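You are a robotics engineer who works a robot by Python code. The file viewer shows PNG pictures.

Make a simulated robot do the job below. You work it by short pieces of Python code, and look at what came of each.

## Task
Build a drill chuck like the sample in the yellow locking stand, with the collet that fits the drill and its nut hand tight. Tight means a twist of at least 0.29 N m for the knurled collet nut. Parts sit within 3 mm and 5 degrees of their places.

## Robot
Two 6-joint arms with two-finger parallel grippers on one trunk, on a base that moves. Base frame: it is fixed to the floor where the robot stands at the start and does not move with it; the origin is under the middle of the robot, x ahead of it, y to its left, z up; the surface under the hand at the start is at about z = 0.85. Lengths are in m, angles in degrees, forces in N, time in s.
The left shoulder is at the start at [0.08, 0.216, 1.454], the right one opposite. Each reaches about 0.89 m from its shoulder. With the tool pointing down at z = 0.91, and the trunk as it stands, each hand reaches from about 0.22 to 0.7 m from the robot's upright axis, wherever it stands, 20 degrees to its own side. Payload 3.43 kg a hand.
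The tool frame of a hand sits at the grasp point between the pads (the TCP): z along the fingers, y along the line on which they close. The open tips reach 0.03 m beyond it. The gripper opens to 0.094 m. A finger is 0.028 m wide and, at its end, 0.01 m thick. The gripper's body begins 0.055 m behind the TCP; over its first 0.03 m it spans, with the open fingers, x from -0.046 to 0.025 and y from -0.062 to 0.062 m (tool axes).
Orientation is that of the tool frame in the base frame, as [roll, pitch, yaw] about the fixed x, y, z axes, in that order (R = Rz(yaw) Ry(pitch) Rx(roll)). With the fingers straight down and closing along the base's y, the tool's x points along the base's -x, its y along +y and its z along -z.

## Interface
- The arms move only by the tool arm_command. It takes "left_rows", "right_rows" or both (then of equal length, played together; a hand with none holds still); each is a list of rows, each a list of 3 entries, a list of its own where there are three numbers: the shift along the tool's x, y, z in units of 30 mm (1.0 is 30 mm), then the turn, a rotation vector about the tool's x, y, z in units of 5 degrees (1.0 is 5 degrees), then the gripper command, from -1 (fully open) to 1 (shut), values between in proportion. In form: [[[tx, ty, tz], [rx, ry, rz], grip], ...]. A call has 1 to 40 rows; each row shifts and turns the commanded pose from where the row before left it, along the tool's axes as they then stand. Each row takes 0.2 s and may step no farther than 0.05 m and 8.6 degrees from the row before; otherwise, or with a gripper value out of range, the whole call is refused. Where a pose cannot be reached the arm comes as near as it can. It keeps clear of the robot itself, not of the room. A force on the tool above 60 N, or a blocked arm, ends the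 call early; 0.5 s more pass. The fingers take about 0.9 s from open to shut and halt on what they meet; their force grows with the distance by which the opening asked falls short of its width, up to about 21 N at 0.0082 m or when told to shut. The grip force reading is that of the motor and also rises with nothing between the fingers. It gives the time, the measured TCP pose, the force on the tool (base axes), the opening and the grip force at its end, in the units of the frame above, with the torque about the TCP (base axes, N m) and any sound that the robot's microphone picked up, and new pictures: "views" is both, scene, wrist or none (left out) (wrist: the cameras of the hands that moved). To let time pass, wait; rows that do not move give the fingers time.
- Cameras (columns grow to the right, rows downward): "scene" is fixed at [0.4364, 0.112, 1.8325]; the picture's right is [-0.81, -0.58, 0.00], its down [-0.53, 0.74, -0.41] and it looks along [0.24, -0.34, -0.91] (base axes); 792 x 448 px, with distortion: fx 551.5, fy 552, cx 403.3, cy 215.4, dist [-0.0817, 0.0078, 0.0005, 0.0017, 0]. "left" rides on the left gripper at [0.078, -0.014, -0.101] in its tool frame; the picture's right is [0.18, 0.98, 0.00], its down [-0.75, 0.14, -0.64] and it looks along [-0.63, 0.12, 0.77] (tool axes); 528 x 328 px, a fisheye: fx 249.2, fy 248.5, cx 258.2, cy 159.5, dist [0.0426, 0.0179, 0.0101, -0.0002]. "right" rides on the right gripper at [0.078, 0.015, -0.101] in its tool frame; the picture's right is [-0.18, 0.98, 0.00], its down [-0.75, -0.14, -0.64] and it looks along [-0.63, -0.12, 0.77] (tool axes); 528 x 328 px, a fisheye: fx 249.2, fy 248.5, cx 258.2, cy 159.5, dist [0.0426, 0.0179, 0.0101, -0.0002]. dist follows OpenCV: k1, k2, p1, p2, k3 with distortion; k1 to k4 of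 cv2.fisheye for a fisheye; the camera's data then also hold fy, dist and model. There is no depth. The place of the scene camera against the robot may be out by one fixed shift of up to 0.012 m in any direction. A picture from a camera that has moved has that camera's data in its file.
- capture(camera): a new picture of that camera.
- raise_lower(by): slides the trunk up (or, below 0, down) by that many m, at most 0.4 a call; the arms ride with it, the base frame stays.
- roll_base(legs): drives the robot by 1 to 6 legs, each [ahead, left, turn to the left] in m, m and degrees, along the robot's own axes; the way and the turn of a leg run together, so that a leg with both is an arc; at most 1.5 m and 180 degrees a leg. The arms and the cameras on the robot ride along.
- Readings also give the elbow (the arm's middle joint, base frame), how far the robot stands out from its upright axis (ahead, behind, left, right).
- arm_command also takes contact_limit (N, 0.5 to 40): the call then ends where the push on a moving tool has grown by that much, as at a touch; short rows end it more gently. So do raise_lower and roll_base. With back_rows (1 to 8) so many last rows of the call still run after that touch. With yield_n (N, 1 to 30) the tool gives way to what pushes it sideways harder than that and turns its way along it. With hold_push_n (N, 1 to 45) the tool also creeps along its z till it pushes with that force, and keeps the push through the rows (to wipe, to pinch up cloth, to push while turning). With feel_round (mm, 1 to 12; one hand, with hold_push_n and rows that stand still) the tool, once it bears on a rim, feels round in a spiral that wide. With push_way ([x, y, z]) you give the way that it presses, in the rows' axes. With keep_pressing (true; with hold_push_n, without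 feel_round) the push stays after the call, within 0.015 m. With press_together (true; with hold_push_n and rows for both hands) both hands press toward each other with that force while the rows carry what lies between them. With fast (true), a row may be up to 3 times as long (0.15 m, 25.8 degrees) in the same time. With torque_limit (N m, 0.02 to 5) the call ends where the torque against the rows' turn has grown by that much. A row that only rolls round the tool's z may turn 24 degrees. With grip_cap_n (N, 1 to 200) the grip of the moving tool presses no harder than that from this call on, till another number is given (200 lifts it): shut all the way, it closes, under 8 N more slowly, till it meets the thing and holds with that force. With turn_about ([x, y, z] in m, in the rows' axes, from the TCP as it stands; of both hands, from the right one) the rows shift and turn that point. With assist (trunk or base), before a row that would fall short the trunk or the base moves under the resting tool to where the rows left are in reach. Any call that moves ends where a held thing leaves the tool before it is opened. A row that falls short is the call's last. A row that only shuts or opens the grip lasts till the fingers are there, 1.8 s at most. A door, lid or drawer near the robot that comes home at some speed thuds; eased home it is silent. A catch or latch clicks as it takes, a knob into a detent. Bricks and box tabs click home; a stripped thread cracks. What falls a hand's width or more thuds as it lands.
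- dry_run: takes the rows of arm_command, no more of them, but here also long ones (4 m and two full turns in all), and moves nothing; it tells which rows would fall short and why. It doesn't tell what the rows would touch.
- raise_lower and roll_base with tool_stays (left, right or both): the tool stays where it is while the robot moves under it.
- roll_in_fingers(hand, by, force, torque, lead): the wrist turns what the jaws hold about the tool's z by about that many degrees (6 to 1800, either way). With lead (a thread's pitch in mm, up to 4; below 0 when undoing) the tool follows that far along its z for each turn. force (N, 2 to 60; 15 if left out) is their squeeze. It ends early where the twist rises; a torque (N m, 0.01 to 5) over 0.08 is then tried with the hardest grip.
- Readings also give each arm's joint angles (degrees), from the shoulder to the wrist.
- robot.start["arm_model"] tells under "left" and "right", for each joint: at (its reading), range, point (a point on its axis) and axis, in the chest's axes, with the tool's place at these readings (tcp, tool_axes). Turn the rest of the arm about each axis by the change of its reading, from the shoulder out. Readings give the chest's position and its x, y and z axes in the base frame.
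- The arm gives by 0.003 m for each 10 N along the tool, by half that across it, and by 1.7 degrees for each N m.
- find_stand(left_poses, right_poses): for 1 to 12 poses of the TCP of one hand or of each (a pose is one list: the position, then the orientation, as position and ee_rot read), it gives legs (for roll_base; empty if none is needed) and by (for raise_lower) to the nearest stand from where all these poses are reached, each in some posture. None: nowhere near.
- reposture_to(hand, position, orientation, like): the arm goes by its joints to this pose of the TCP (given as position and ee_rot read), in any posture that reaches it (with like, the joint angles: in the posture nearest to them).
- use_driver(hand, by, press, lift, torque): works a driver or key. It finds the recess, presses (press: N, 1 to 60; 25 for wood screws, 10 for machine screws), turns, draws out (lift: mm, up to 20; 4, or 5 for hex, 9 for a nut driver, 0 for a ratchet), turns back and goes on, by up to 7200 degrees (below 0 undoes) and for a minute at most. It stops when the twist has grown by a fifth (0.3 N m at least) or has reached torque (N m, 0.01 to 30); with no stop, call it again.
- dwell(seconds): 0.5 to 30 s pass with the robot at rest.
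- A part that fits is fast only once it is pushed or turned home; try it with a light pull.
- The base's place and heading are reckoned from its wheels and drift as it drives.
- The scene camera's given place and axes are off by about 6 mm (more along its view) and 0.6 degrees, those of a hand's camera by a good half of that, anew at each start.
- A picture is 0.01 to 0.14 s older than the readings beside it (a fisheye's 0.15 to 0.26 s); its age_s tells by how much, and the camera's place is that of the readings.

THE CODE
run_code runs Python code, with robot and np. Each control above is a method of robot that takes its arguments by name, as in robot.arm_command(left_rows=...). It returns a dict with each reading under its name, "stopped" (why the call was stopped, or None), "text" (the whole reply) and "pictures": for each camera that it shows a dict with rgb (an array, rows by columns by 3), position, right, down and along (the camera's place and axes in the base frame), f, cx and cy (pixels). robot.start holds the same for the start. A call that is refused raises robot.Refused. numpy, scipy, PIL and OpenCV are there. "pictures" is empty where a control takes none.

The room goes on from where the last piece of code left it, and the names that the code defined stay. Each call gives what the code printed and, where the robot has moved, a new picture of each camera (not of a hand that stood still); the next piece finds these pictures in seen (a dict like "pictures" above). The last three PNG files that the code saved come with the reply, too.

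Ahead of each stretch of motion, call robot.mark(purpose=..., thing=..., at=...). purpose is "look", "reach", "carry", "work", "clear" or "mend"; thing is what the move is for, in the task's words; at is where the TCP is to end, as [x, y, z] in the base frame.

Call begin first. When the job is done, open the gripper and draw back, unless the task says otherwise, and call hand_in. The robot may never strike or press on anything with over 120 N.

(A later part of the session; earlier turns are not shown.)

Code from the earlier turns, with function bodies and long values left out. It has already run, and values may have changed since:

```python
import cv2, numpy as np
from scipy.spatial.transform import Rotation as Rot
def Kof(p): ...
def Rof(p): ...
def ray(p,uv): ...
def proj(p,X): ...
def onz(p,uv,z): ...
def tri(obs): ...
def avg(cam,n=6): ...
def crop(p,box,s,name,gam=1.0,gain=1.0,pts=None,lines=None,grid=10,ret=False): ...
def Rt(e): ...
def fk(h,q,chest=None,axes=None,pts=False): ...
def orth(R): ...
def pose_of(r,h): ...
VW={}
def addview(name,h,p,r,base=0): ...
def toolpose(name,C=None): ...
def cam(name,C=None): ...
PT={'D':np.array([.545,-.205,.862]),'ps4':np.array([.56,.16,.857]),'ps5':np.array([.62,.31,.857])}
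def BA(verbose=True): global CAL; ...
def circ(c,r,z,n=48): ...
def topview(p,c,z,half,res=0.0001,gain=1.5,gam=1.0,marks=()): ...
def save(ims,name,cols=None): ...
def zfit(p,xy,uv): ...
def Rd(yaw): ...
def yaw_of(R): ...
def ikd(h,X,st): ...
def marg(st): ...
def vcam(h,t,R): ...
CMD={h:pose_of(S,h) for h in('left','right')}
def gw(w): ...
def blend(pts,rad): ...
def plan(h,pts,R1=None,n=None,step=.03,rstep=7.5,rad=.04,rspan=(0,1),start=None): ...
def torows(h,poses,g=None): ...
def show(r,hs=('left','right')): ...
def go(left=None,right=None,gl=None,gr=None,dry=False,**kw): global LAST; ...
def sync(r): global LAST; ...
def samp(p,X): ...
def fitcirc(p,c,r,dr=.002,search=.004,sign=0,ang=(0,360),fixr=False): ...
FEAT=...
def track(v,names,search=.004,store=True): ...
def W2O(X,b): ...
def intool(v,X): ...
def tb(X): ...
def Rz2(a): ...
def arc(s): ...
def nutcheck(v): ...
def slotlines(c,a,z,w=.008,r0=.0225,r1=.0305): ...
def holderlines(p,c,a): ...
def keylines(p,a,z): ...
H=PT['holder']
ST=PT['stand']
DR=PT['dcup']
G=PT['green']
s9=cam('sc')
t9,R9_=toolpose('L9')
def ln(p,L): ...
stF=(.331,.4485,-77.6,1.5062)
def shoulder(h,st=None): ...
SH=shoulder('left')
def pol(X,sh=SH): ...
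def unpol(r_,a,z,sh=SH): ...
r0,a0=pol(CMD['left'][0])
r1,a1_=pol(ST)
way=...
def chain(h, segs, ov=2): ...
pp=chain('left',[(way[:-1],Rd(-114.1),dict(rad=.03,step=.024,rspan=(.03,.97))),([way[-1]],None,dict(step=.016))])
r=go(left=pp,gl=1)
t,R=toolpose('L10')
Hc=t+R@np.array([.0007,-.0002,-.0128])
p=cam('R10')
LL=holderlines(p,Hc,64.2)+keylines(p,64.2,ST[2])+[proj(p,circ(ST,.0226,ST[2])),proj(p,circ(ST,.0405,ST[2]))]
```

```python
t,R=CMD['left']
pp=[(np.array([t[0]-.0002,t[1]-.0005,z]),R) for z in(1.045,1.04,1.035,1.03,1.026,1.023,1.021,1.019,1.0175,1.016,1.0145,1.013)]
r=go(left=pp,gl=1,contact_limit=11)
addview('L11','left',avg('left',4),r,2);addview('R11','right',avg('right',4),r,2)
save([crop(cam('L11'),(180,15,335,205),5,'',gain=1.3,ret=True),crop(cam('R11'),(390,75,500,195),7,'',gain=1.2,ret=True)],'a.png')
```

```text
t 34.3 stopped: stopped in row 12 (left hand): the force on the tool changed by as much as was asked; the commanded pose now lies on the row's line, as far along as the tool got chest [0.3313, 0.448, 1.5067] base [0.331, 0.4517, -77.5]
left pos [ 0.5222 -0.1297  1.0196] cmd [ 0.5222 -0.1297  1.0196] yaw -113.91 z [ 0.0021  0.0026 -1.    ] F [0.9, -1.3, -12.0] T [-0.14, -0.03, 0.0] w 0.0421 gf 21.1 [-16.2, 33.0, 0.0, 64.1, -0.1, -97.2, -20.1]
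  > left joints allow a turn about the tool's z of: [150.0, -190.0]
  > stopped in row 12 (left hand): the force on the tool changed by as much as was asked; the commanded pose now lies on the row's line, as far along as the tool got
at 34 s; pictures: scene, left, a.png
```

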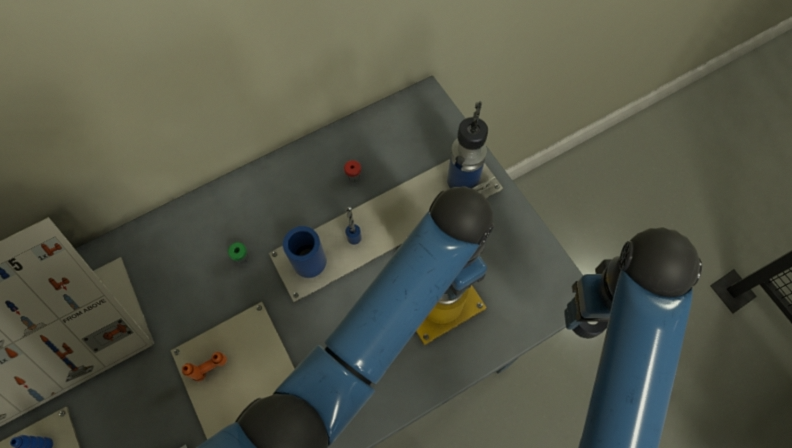

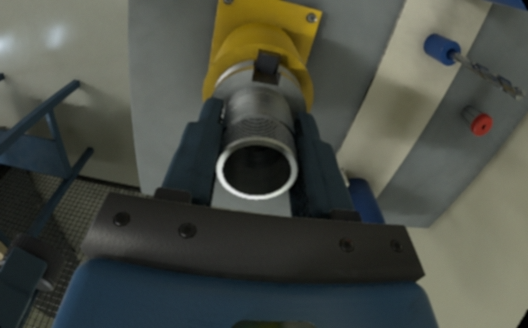

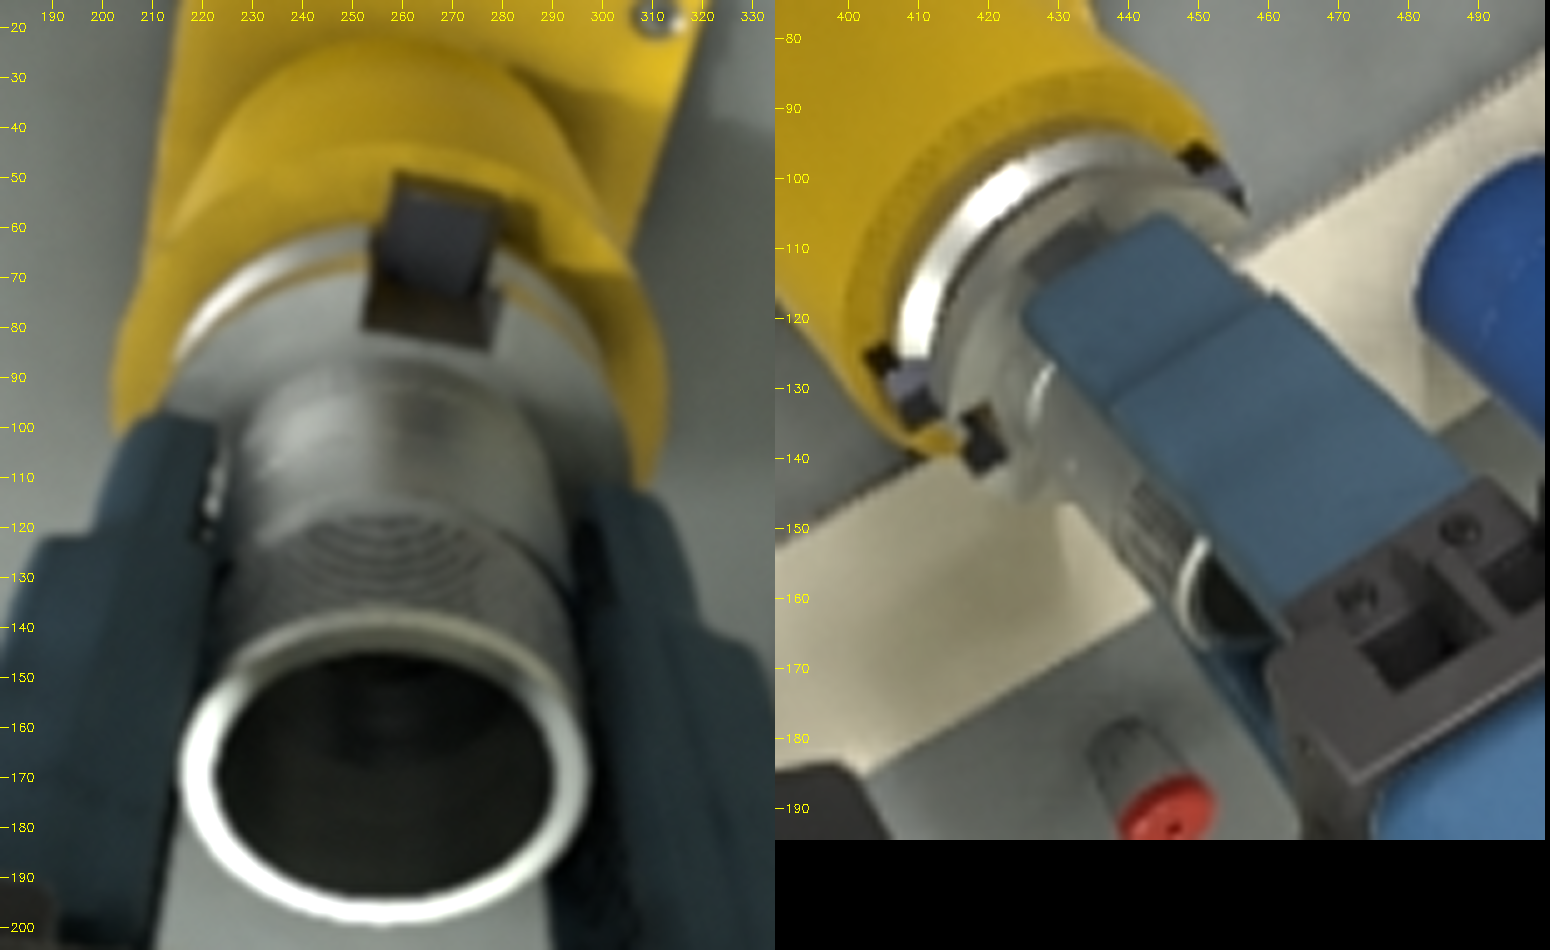

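```python
SEAT_L=pose_of(r,'left')[0].copy()
robot.mark(purpose='clear',thing='chuck body (tool holder)',at=[ST[0],ST[1],1.085])
r=go(left=[CMD['left']],gl=gw(.056))
robot.mark(purpose='reach',thing='green collet that fits the drill',at=[G[0],G[1],.912])
t,R=CMD['left'];rg,ag=pol(G)
pp=chain('left',[([[t[0],t[1],1.09]],None,dict(step=.022)),([unpol(.515,-73,1.07),[G[0],G[1],1.03],[G[0],G[1],.942]],Rd(-60),dict(step=.035,rad=[.08,.06],rspan=(0,.8)))],ov=1)
print(np.array([q[0] for q in pp[:7]]))
r=go(left=pp,gl=gw(.056))
addview('L12','left',avg('left',4),r,2);addview('R12','right',avg('right',4),r,2)
VW['sc12']=dict(h='scene',p=avg('scene',6))
PT['h2']=np.array([ST[0],ST[1],1.0325]);FEAT['h2']=(.0163,1)
ims=track('L12',['green'],.004)+track('R12',['h2','white'],.003)+track('sc12',['h2'],.003)+track('L11',['h2'],.003)
save(ims,'a.png');BA(False);print(PT['h2'],PT['stand'],PT['green'],intool('L12',PT['green']))
p=cam('L12');G=PT['green']
save([crop(p,(215,50,305,140),8,'',gain=1.5,ret=True),crop(p,(215,50,305,140),8,'',gain=1.5,lines=ln(p,[circ(G,.005,G[2]),circ(G,.0165,G[2]-.001),circ(G,.0165,G[2]-.008)]),ret=True)],'b.png')
p=cam('R0');Wc=PT['white']
save([crop(p,(470,90,515,135),16,'',gain=1.5,lines=ln(p,[circ(Wc,.008,Wc[2]),circ(Wc,.0165,Wc[2]-.001),circ(Wc,.0165,Wc[2]-.008),circ(Wc,.012,Wc[2]-.04)]),ret=True),crop(cam('R12'),(390,75,500,195),6,'',gain=1.2,ret=True)],'c.png')
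```

```text
t 35.8 stopped: None chest [0.3305, 0.449, 1.507] base [0.331, 0.4518, -77.5]
left pos [ 0.5223 -0.1299  1.0177] cmd [ 0.5222 -0.1297  1.0196] yaw -113.91 z [ 0.0017  0.003  -1.    ] F [-0.8, -0.3, 0.0] T [0.03, 0.03, -0.01] w 0.0562 gf 0.1 [-16.1, 33.2, 0.0, 63.3, 0.0, -96.7, -20.2]
  > left_mean force: [0.49, -0.05, -2.22]
  > right_mean force: [-0.06, 0.05, -1.78]
  > left joints allow a turn about the tool's z of: [150.0, -190.0]
[[ 0.5222 -0.1297  1.0284]
 [ 0.5222 -0.1297  1.046 ]
 [ 0.5222 -0.1297  1.0636]
 [ 0.5222 -0.1297  1.0812]
 [ 0.5269 -0.1283  1.0895]
 [ 0.5411 -0.1242  1.088 ]
 [ 0.5648 -0.1174  1.0855]]
t 40.5 stopped: None chest [0.3309, 0.4489, 1.5069] base [0.331, 0.4518, -77.5]
left pos [0.8806 0.004  0.9395] cmd [0.88   0.0064 0.942 ] yaw -60.21 z [-0.0003 -0.0012 -1.    ] F [-0.6, 0.6, -0.6] T [0.0, 0.01, -0.01] w 0.0562 gf 0.1 [25.6, 29.5, 0.0, 55.4, 0.1, -84.9, -8.2]
  > left joints allow a turn about the tool's z of: [160.0, -180.0]
L12 green [258.3 106.2] shift [-0.1 -0.3] r 5.34 e 0.25 f 1.00
R12 h2 [462.  153.7] shift [-0.5  0.2] r 16.10 e 0.14 f 0.98
R12 white [493.3  14.5] shift [0.1 0.3] r 8.15 e 0.09 f 1.00
sc12 h2 [448.  270.4] shift [-0.8 -0.3] r 15.84 e 0.06 f 1.00
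L11 h2 [256.4 172.1] shift [0.1 0.8] r 15.97 e 0.17 f 1.00
[ 0.5221 -0.13    1.0318] [ 0.5226 -0.1298  0.955 ] [0.8802 0.006  0.8894] [0.002  0.0006 0.0499]
at 40 s; pictures: scene, left, a.png, b.png, c.png
```

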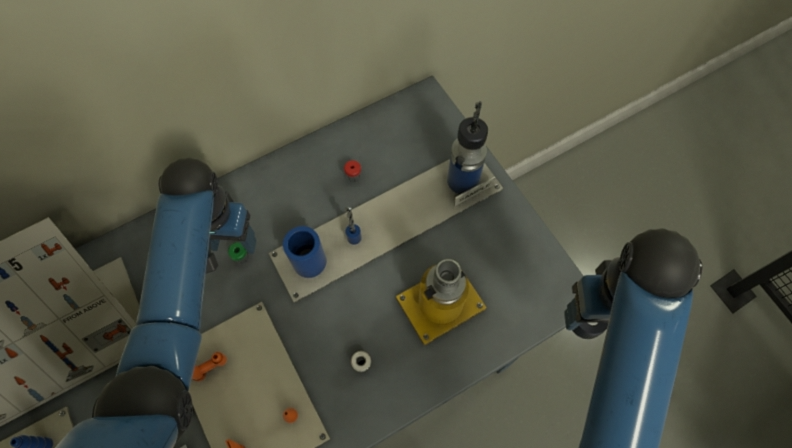

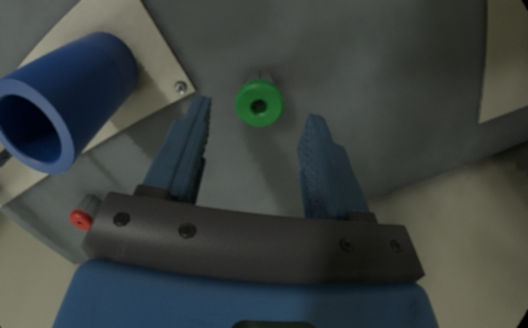

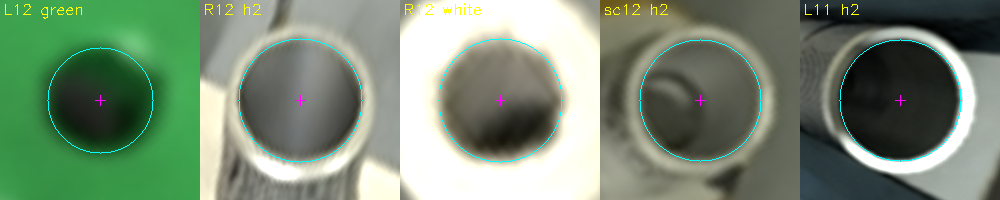

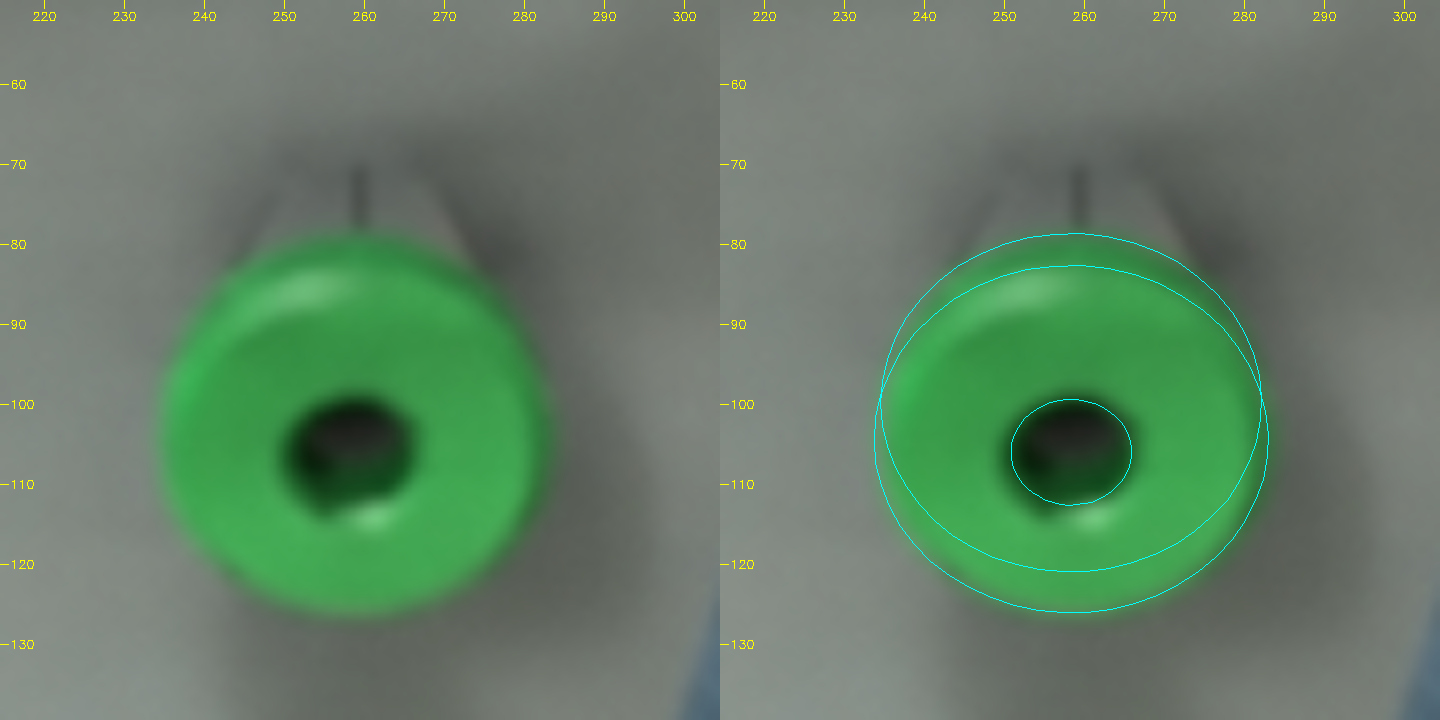

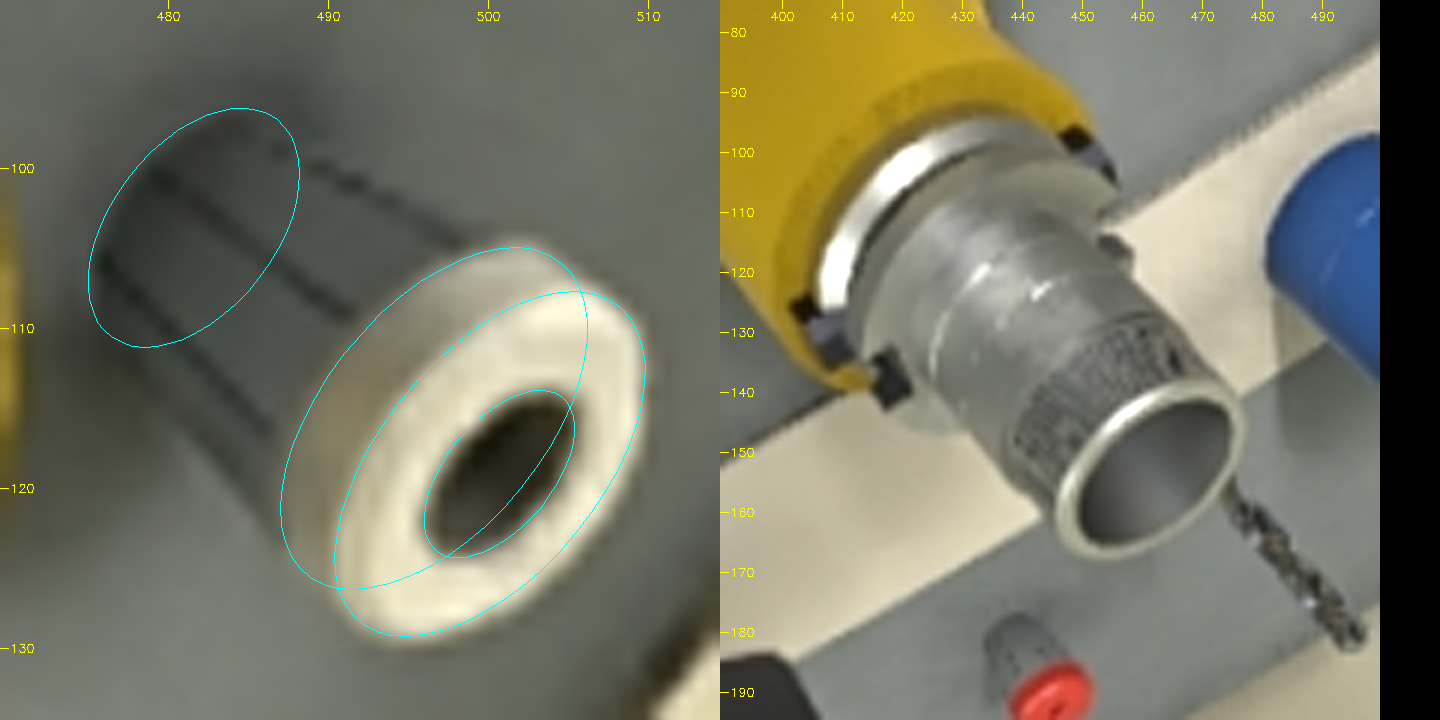

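```python
CMD['left']=toolpose('L12');t,R=CMD['left'];tg=t+R@np.array([.0017,.0006,.0277])
robot.mark(purpose='reach',thing='green collet that fits the drill',at=tg.tolist())
pp=plan('left',[tg],Rd(-60.2),n=4)
r=go(left=pp+[pp[-1]],gl=[gw(.054),gw(.05),gw(.046),gw(.044),1])
addview('L13','left',avg('left',4),r,2)
p=cam('L13');c=fitcirc(p,G,.0054,sign=1);print(c,intool('L13',c[0]));COL_T=intool('L13',c[0]);c=c[0]
save([crop(p,(210,70,305,165),8,'',gain=1.5,ret=True),crop(p,(210,70,305,165),8,'',gain=1.5,lines=ln(p,[circ(c,.005,G[2]),circ(c,.0165,G[2]-.001),circ(c,.0165,G[2]-.008),circ(c,.012,G[2]-.04)]),ret=True)],'a.png')
```

```text
t 42.0 stopped: None chest [0.3309, 0.4489, 1.507] base [0.331, 0.4518, -77.5]
left pos [0.8801 0.0069 0.912 ] cmd [0.8803 0.0058 0.9116] yaw -60.21 z [-0.0002  0.002  -1.    ] F [0.3, 0.7, 1.4] T [0.02, 0.02, 0.0] w 0.032 gf 20.5 [25.7, 30.8, 0.0, 48.1, 0.0, -79.0, -8.3]
  > left joints allow a turn about the tool's z of: [160.0, -180.0]
(array([0.8796, 0.0072, 0.8894]), np.float64(0.0051222017375283126), np.float64(0.12407545971143283), np.float64(1.0)) [ 0.0007 -0.0003  0.0223]
at 42 s; pictures: scene, left, a.png
```

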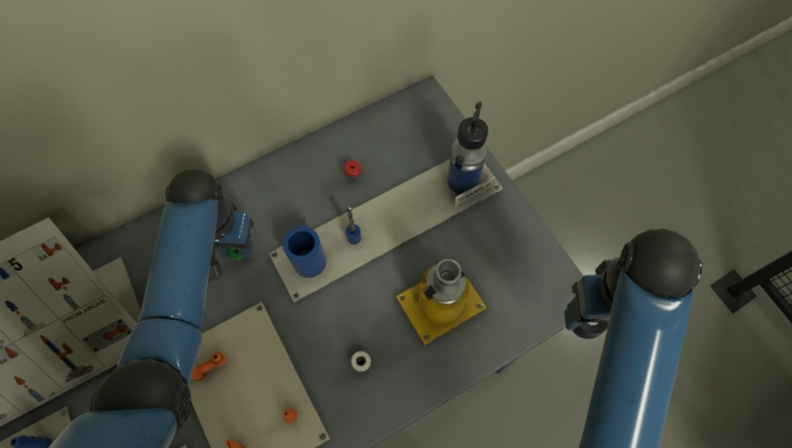

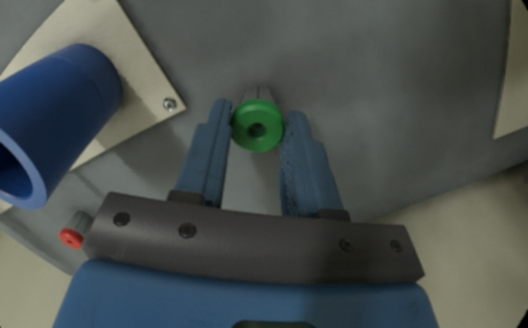

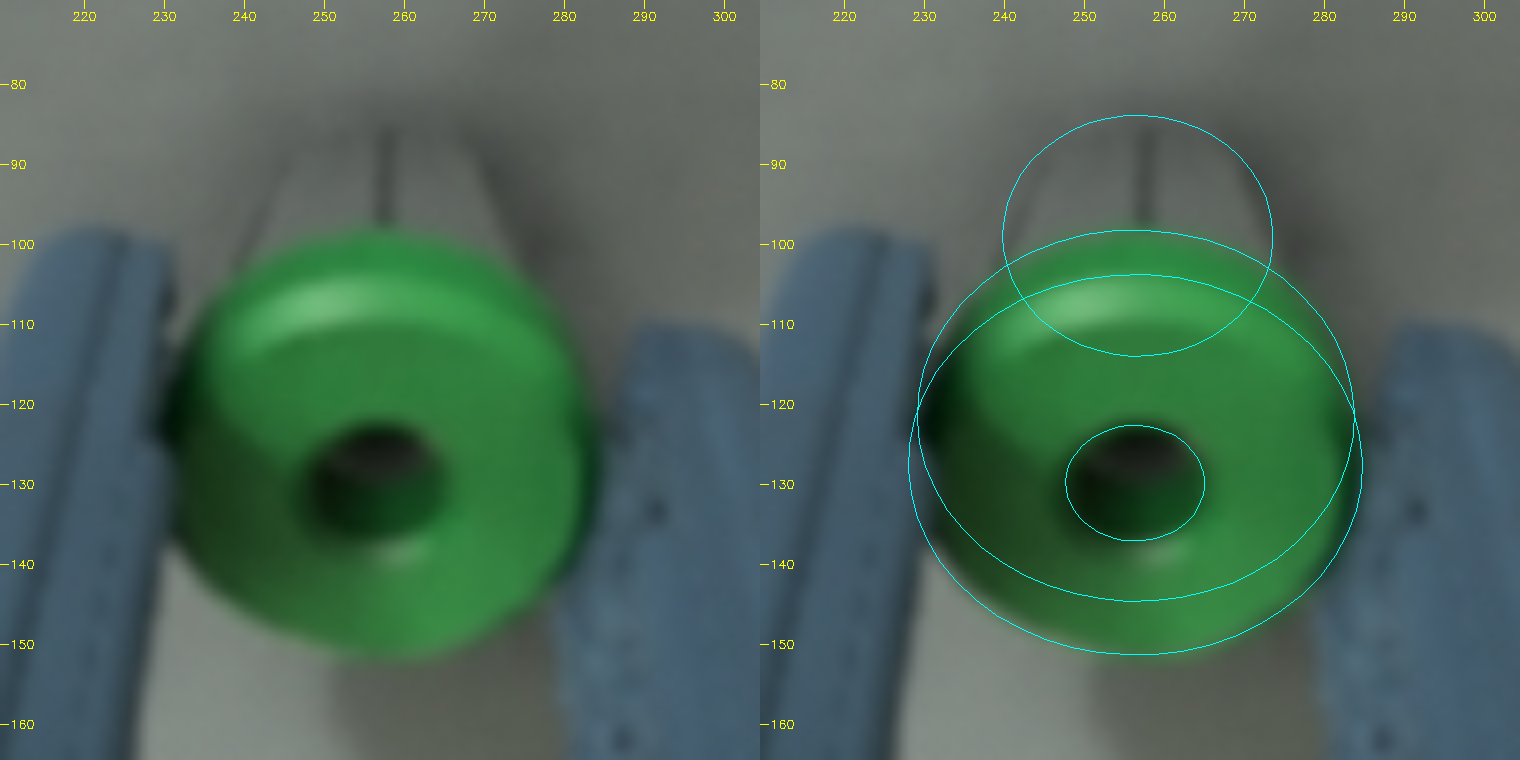

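```python
H2=PT['h2'];t,R=CMD['left'];Rg=Rd(-100);tg=H2-Rg@np.r_[COL_T[:2],0]
robot.mark(purpose='carry',thing='green collet that fits the drill',at=[tg[0],tg[1],1.062])
pp=chain('left',[([[t[0],t[1],1.05],unpol(.518,-70,1.088),unpol(.535,-85,1.11),[tg[0],tg[1],1.112]],Rg,dict(step=.035,rad=[.08,.07,.04],rspan=(.2,.95))),([[tg[0],tg[1],1.097]],None,dict(n=3))],ov=1)
go(left=pp,dry=True)
r=go(left=pp,gl=1)
addview('L14','left',avg('left',4),r,2);addview('R14','right',avg('right',4),r,2)
t,R=toolpose('L14');c=t+R@COL_T;print(c-H2)
LL=[circ(c,.0165,c[2]-.001),circ(c,.0165,c[2]-.008),circ(c,.012,c[2]-.04),circ(H2,.0162,H2[2]),circ(H2,.0195,H2[2])]
p=cam('L14');save([crop(p,(210,55,305,165),7,'',gain=1.4,ret=True),crop(p,(210,55,305,165),7,'',gain=1.4,lines=ln(p,LL),ret=True)],'a.png')
p=cam('R14');save([crop(p,(430,120,515,205),9,'',gain=1.2,ret=True),crop(p,(430,120,515,205),9,'',gain=1.2,lines=ln(p,LL),ret=True)],'b.png')
```

```text
every row is in reach
t 46.5 stopped: None chest [0.3308, 0.4487, 1.5069] base [0.331, 0.4518, -77.5]
left pos [ 0.5228 -0.1302  1.1001] cmd [ 0.5223 -0.1307  1.097 ] yaw -99.88 z [-0.0077  0.0002 -1.    ] F [-0.2, 0.3, -1.1] T [0.02, 0.02, -0.01] w 0.032 gf 21.2 [-15.9, 34.8, 0.0, 75.4, 0.4, -110.1, -6.2]
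  > left joints allow a turn about the tool's z of: [160.0, -170.0]
[0.0001 0.0005 0.0455]
at 47 s; pictures: scene, left, a.png, b.png
```

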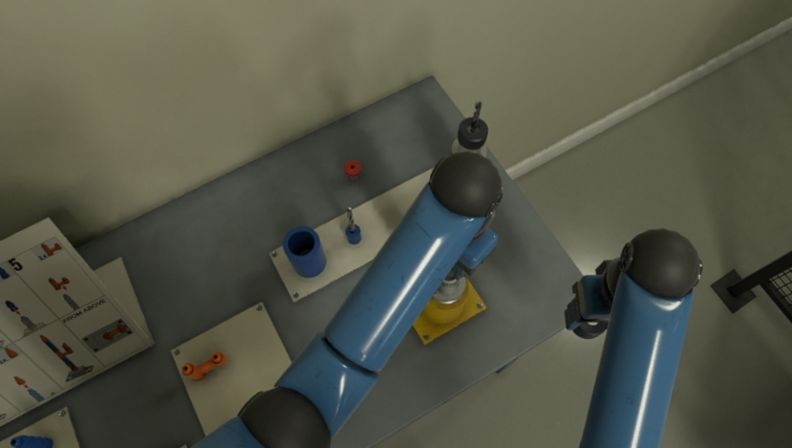

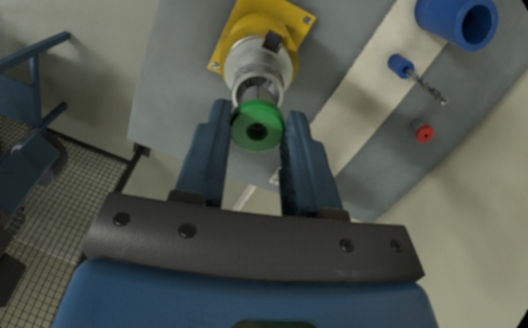

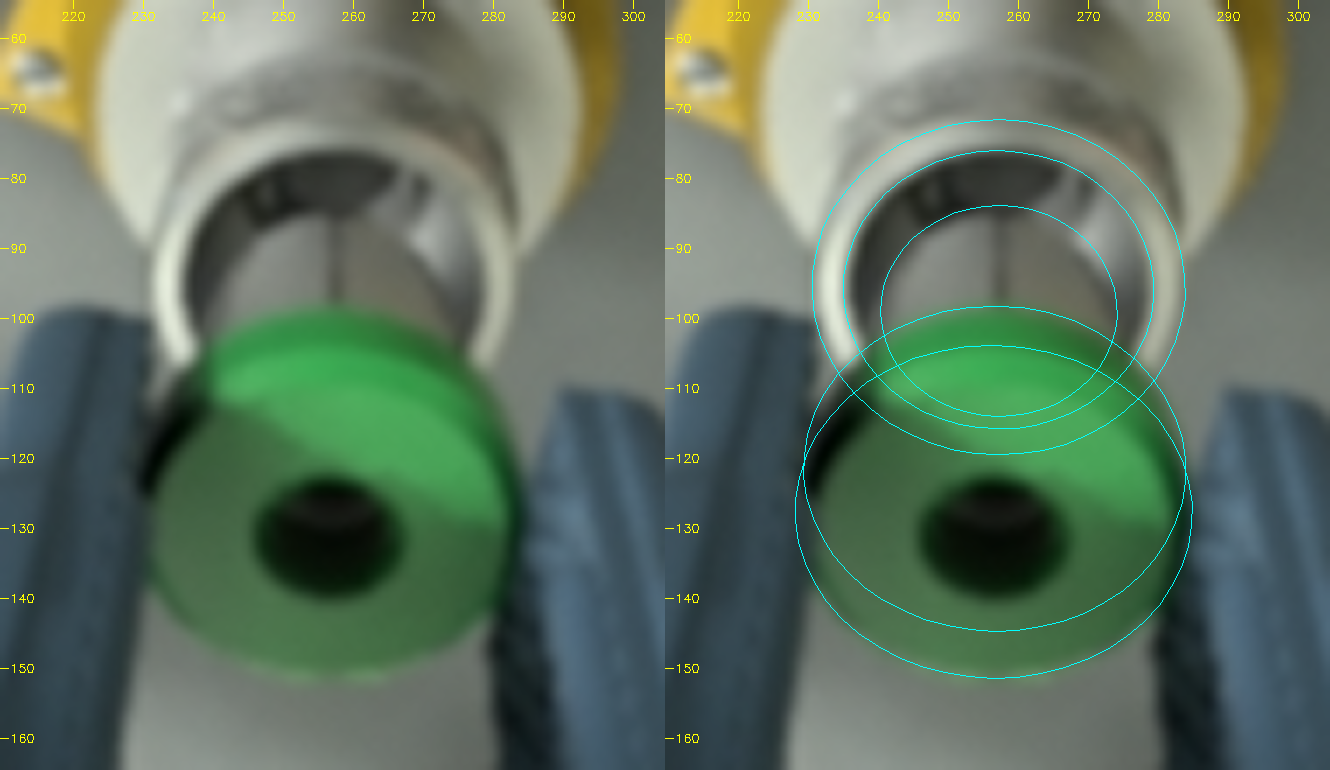

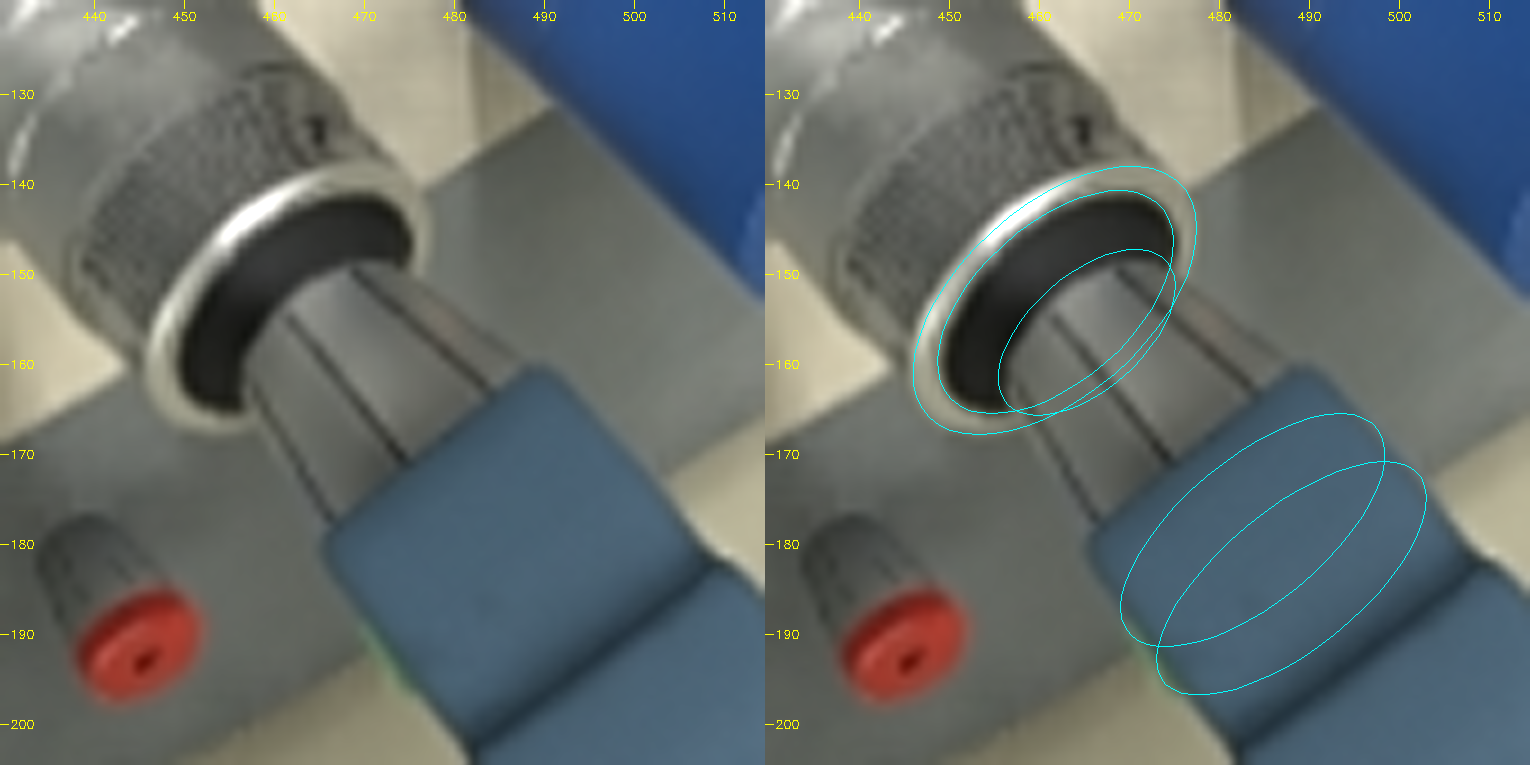

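```python
CMD['left']=toolpose('L14');t,R=CMD['left']
zs=[.005,.01,.015,.02,.025,.029,.032,.0345,.0365,.038,.0395,.041,.0425]
pp=[(t+[-.0002,-.0004,-z],Rd(-100)) for z in zs]
r=go(left=pp,gl=1,contact_limit=4)
addview('L15','left',avg('left',4),r,2);addview('R15','right',avg('right',4),r,2)
t,R=toolpose('L15');c=t+R@COL_T;print(c-H2)
save([crop(cam('L15'),(210,55,305,165),7,'',gain=1.4,ret=True),crop(cam('R15'),(420,110,505,195),9,'',gain=1.2,ret=True)],'a.png')
# the drill, from the pictures taken on the way
DR=PT['dcup'];print(DR)
ims=[]
for v in('L6','L7','L10','L11','L14','R9'):
    p=cam(v);q=proj(p,[[*DR[:2],.875],[*DR[:2],.99]]);m_=q.mean(0);hw=abs(q[0]-q[1]).max()/2+9
    ims.append(crop(p,(m_[0]-hw,m_[1]-hw,m_[0]+hw,m_[1]+hw),250/hw,'',gain=1.4,ret=True,lines=ln(p,[circ(DR,.005,z) for z in(.8885,.935,.98)]+[circ(DR,.0135,.8885)])))
save(ims,'b.png',3)
```

```text
t 49.0 stopped: stopped in row 10 (left hand): the force on the tool changed by as much as was asked; the commanded pose now lies on the row's line, as far along as the tool got chest [0.3306, 0.4488, 1.5069] base [0.331, 0.4518, -77.5]
left pos [ 0.522  -0.1305  1.065 ] cmd [ 0.522  -0.1305  1.065 ] yaw -99.94 z [ 0.0036  0.0005 -1.    ] F [-0.4, 1.8, -0.4] T [0.03, -0.01, 0.02] w 0.032 gf 21.0 [-16.2, 33.8, 0.0, 70.7, -0.2, -104.5, -6.1]
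  > left joints allow a turn about the tool's z of: [160.0, -170.0]
  > stopped in row 10 (left hand): the force on the tool changed by as much as was asked; the commanded pose now lies on the row's line, as far along as the tool got
[-0.0002  0.0002  0.0103]
[ 0.7267 -0.1448  0.8882]
at 49 s; pictures: scene, left, a.png, b.png
```

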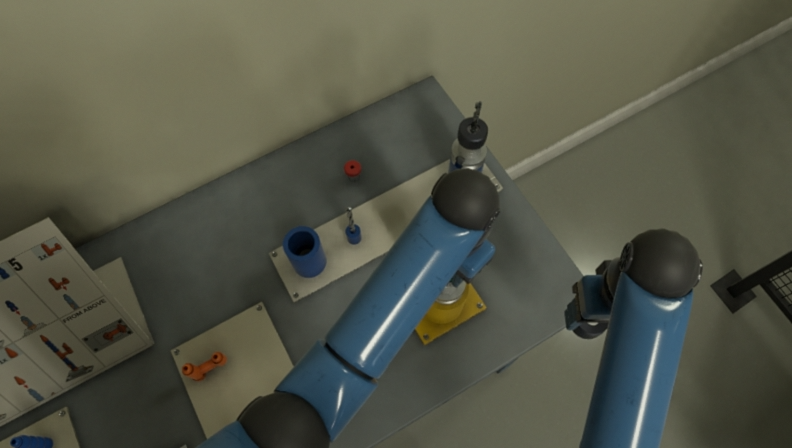

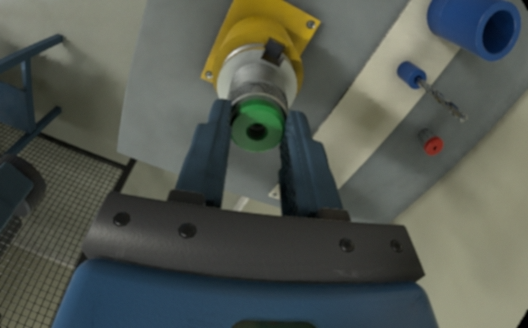

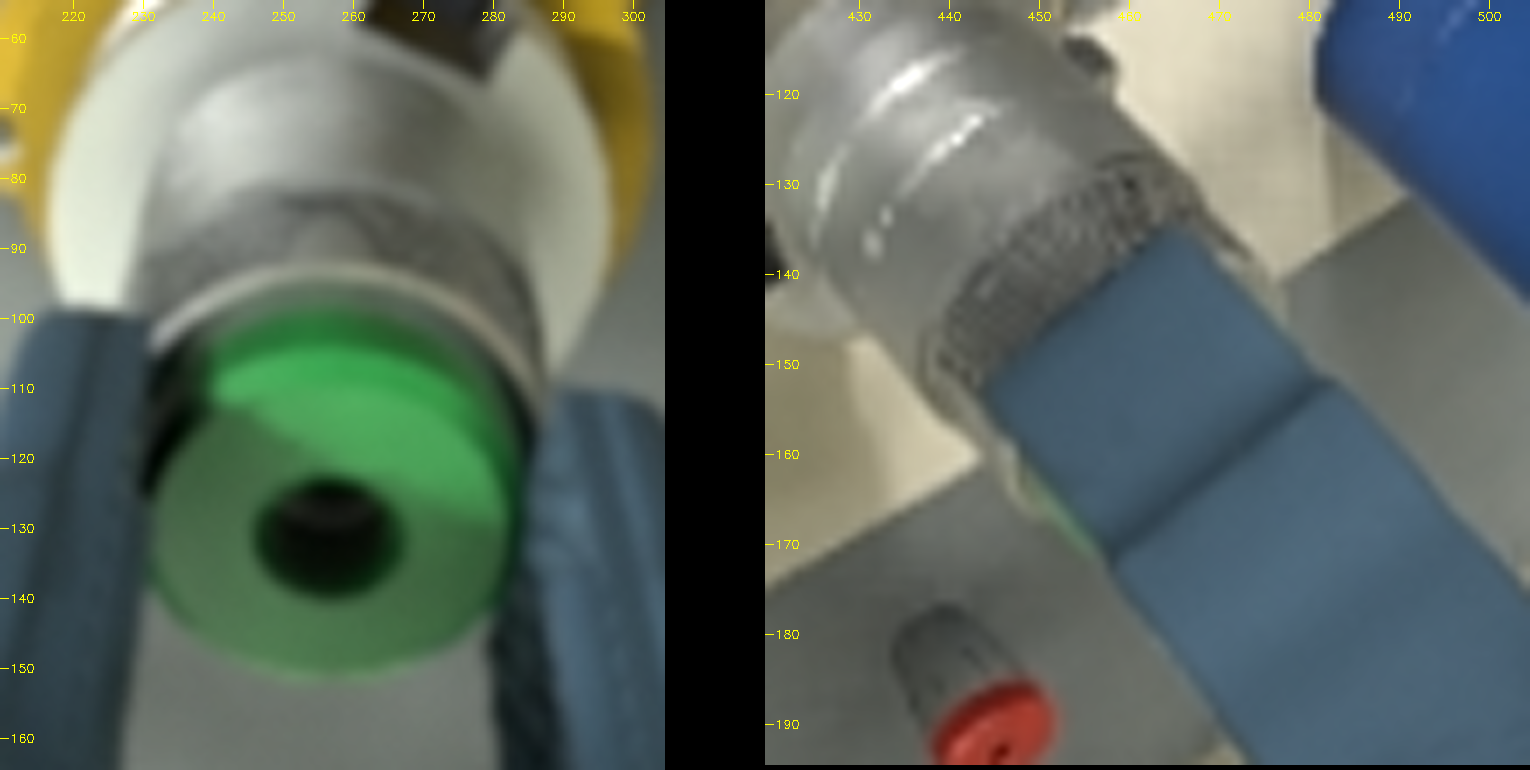

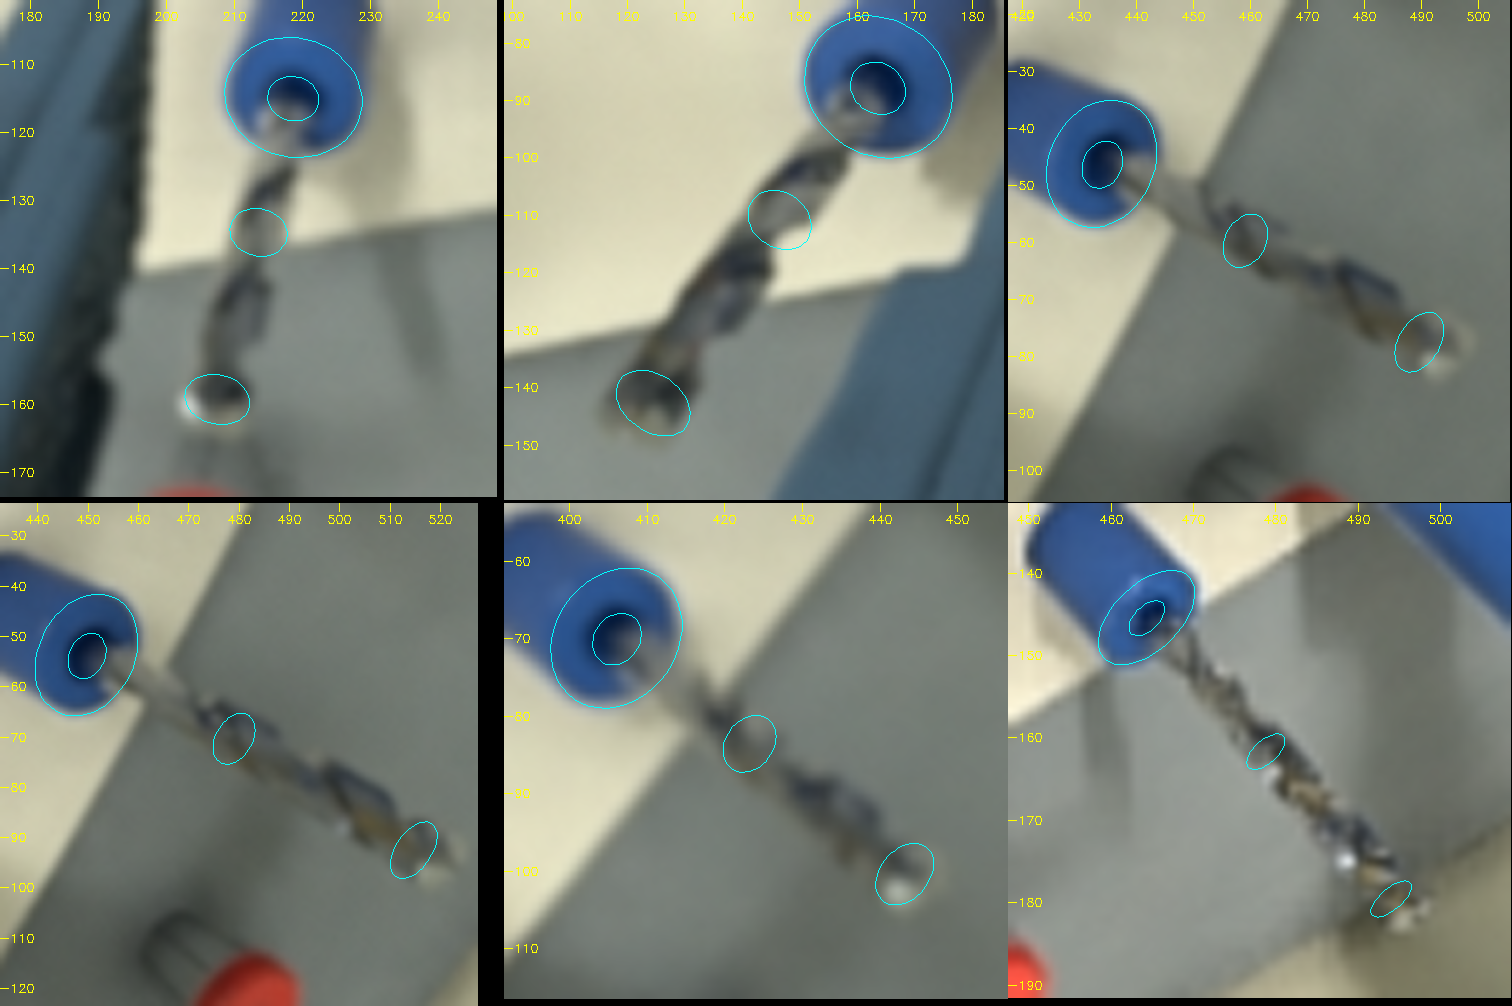

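```python
def Rtilt(yaw,tilt): return Rot.from_euler('z',yaw,degrees=True).as_matrix()@Rot.from_euler('y',-tilt,degrees=True).as_matrix()@Rd(0)
print(Rtilt(-73,12)[:,2])
robot.mark(purpose='clear',thing='green collet that fits the drill',at=[H2[0],H2[1],1.095])
r=go(left=[CMD['left']],gl=gw(.042))
Dg=np.array([DR[0]+.0003,DR[1],.95])
robot.mark(purpose='reach',thing='drill',at=Dg.tolist())
t,R=CMD['left']
pp=chain('left',[([[t[0],t[1],1.098]],None,dict(n=3)),([[Dg[0],Dg[1],1.075],[Dg[0],Dg[1],.975]],Rtilt(-73,12),dict(step=.03,rad=.05,rspan=(0.03,.7)))],ov=1)
go(left=pp,dry=True)
r=go(left=pp,gl=[gw(.042)]*4+[gw(.036)]*(len(pp)-4))
addview('L16','left',avg('left',4),r,2);addview('R16','right',avg('right',4),r,2)
VW['sc16']=dict(h='scene',p=avg('scene',6))
p=cam('L16');LL=[circ(DR,.005,z) for z in(.8885,.92,.95,.984)]+[circ(DR,.0135,.8882)]
save([crop(p,(215,45,300,205),5,'',gain=1.4,ret=True),crop(p,(215,45,300,205),5,'',gain=1.4,lines=ln(p,LL),ret=True)],'a.png')
print(toolpose('L16')[0]-Dg)
LL=[circ(H2,.0165,H2[2]+.008),circ(H2,.0062,H2[2]+.009),circ(H2,.0195,H2[2])]
p=cam('R16');save([crop(p,(435,125,495,185),9,'',gain=1.2,ret=True),crop(p,(435,125,495,185),9,'',gain=1.2,lines=ln(p,LL),ret=True),crop(cam('sc16'),(425,248,470,293),10,'',gain=1.4,lines=ln(cam('sc16'),LL),ret=True)],'b.png')
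```

```text
[ 0.0608 -0.1988 -0.9781]
t 50.4 stopped: None chest [0.3307, 0.4489, 1.507] base [0.331, 0.4518, -77.5]
left pos [ 0.5223 -0.1313  1.0644] cmd [ 0.522  -0.1305  1.065 ] yaw -99.93 z [ 0.005  -0.0015 -1.    ] F [-0.7, -0.1, 0.3] T [0.01, 0.04, -0.01] w 0.0423 gf 0.1 [-16.2, 33.9, 0.0, 70.5, -0.3, -104.3, -6.1]
  > left_mean force: [-0.31, 0.22, -0.07]
  > right_mean force: [0.15, 0.07, -2.22]
  > left joints allow a turn about the tool's z of: [160.0, -170.0]
every row is in reach
t 53.9 stopped: None chest [0.3307, 0.449, 1.5069] base [0.331, 0.4518, -77.5]
left pos [ 0.7273 -0.1446  0.975 ] cmd [ 0.727  -0.1448  0.975 ] yaw -73.05 z [ 0.0597 -0.2027 -0.9774] F [0.0, 0.5, -0.2] T [-0.01, 0.0, -0.03] w 0.0365 gf 0.0 [4.4, 32.8, 0.0, 55.5, 0.1, -76.1, 0.1]
  > left joints allow a turn about the tool's z of: [170.0, -170.0]
[-0.      0.0001  0.0248]
at 54 s; pictures: scene, left, a.png, b.png
```

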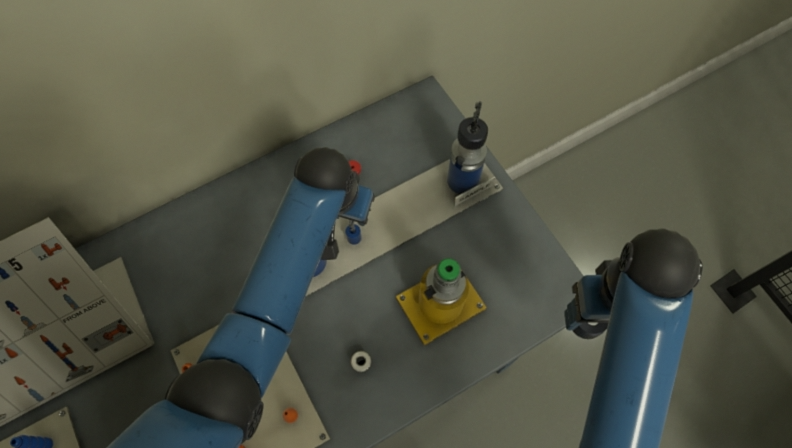

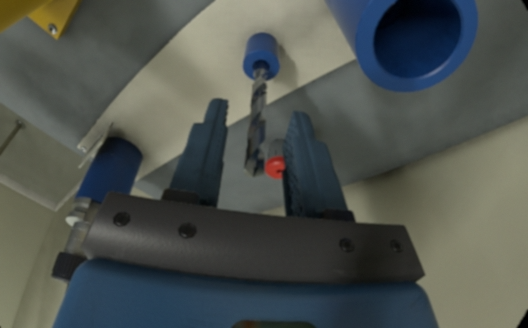

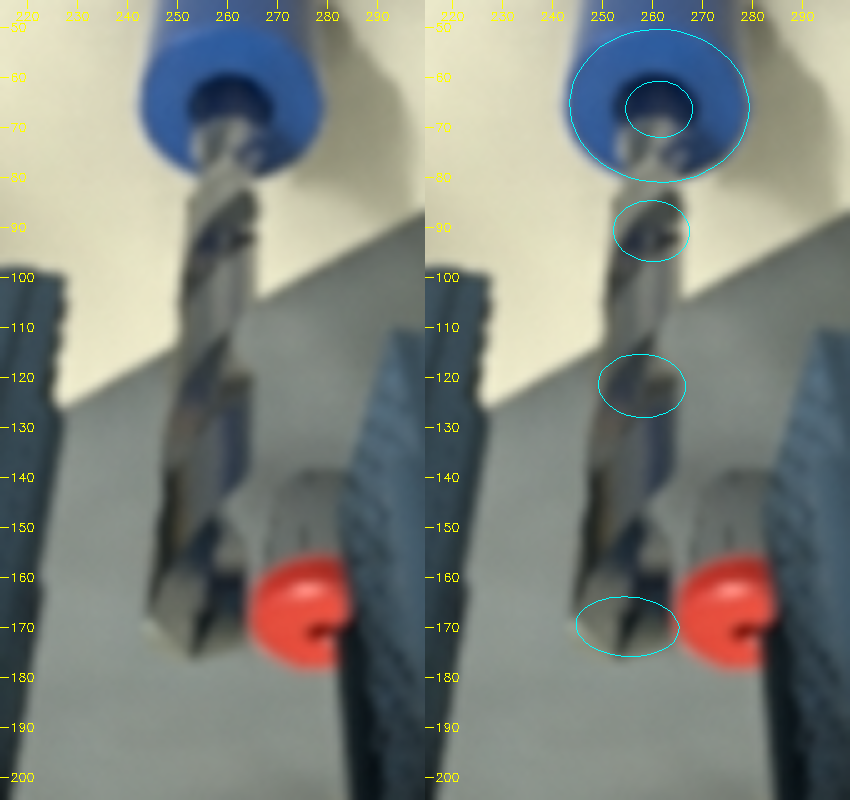

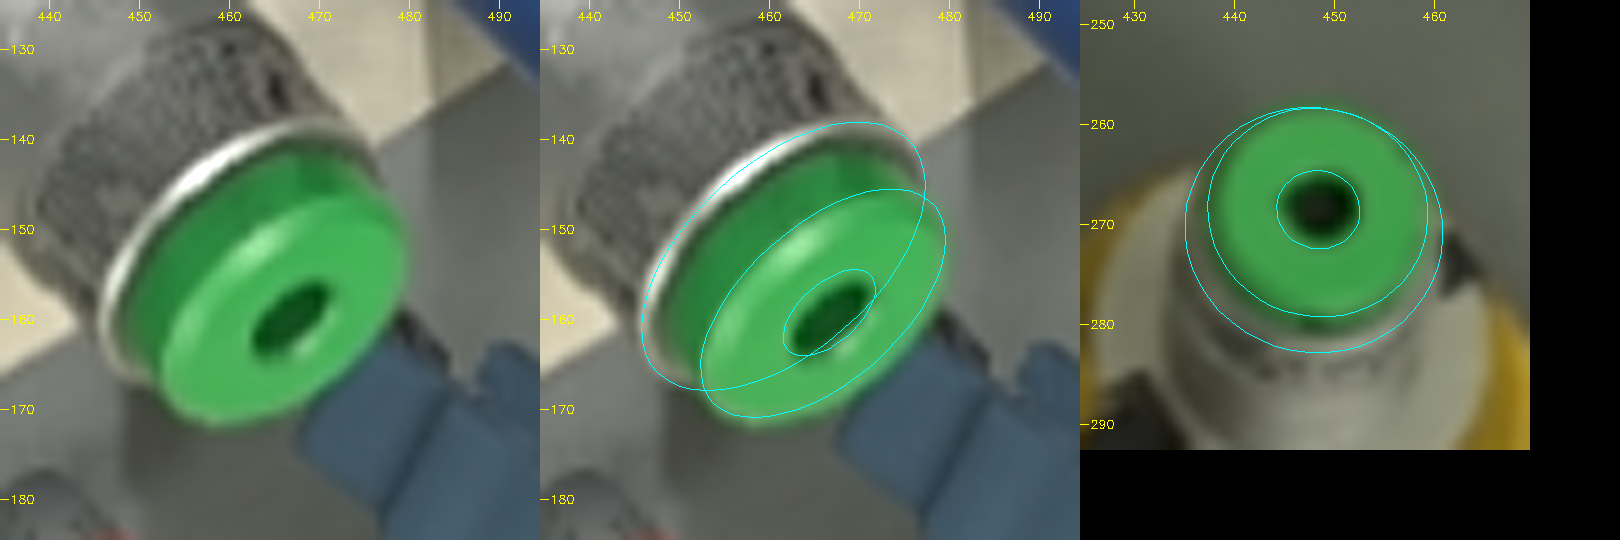

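```python
COLZ=H2[2]+.0102
CMD['left']=toolpose('L16');t,R=CMD['left']
tg=np.r_[DR[:2],.95]+R@np.array([0.0002,-.0005,0])
pp=plan('left',[tg],Rtilt(-73,12),n=4)
r=go(left=pp+[pp[-1]],gl=[gw(.032),gw(.027),gw(.022),gw(.02),1])
addview('L17','left',avg('left',4),r,2)
p=cam('L17');LL=[circ(DR,.005,z) for z in(.8885,.92,.95,.984)]+[circ(DR,.0135,.8882)]
save([crop(p,(215,55,300,215),5,'',gain=1.4,ret=True),crop(p,(215,55,300,215),5,'',gain=1.4,lines=ln(p,LL),ret=True)],'a.png')
DB_T=intool('L17',[*DR[:2],.854]);DT_T=intool('L17',[*DR[:2],.987]);print(DB_T,DT_T)
```

```text
t 55.7 stopped: None chest [0.3308, 0.449, 1.507] base [0.331, 0.4518, -77.5]
left pos [ 0.7268 -0.1448  0.9514] cmd [ 0.7262 -0.1447  0.95  ] yaw -73.06 z [ 0.0592 -0.1993 -0.9781] F [1.1, -0.2, 1.0] T [-0.05, -0.04, 0.02] w 0.0096 gf 21.4 [4.3, 34.1, 0.0, 48.8, 0.0, -70.9, 0.3]
  > left joints allow a turn about the tool's z of: [170.0, -170.0]
[0.0204 0.0003 0.095 ] [-0.0073  0.0001 -0.0351]
at 56 s; pictures: scene, left, a.png
```

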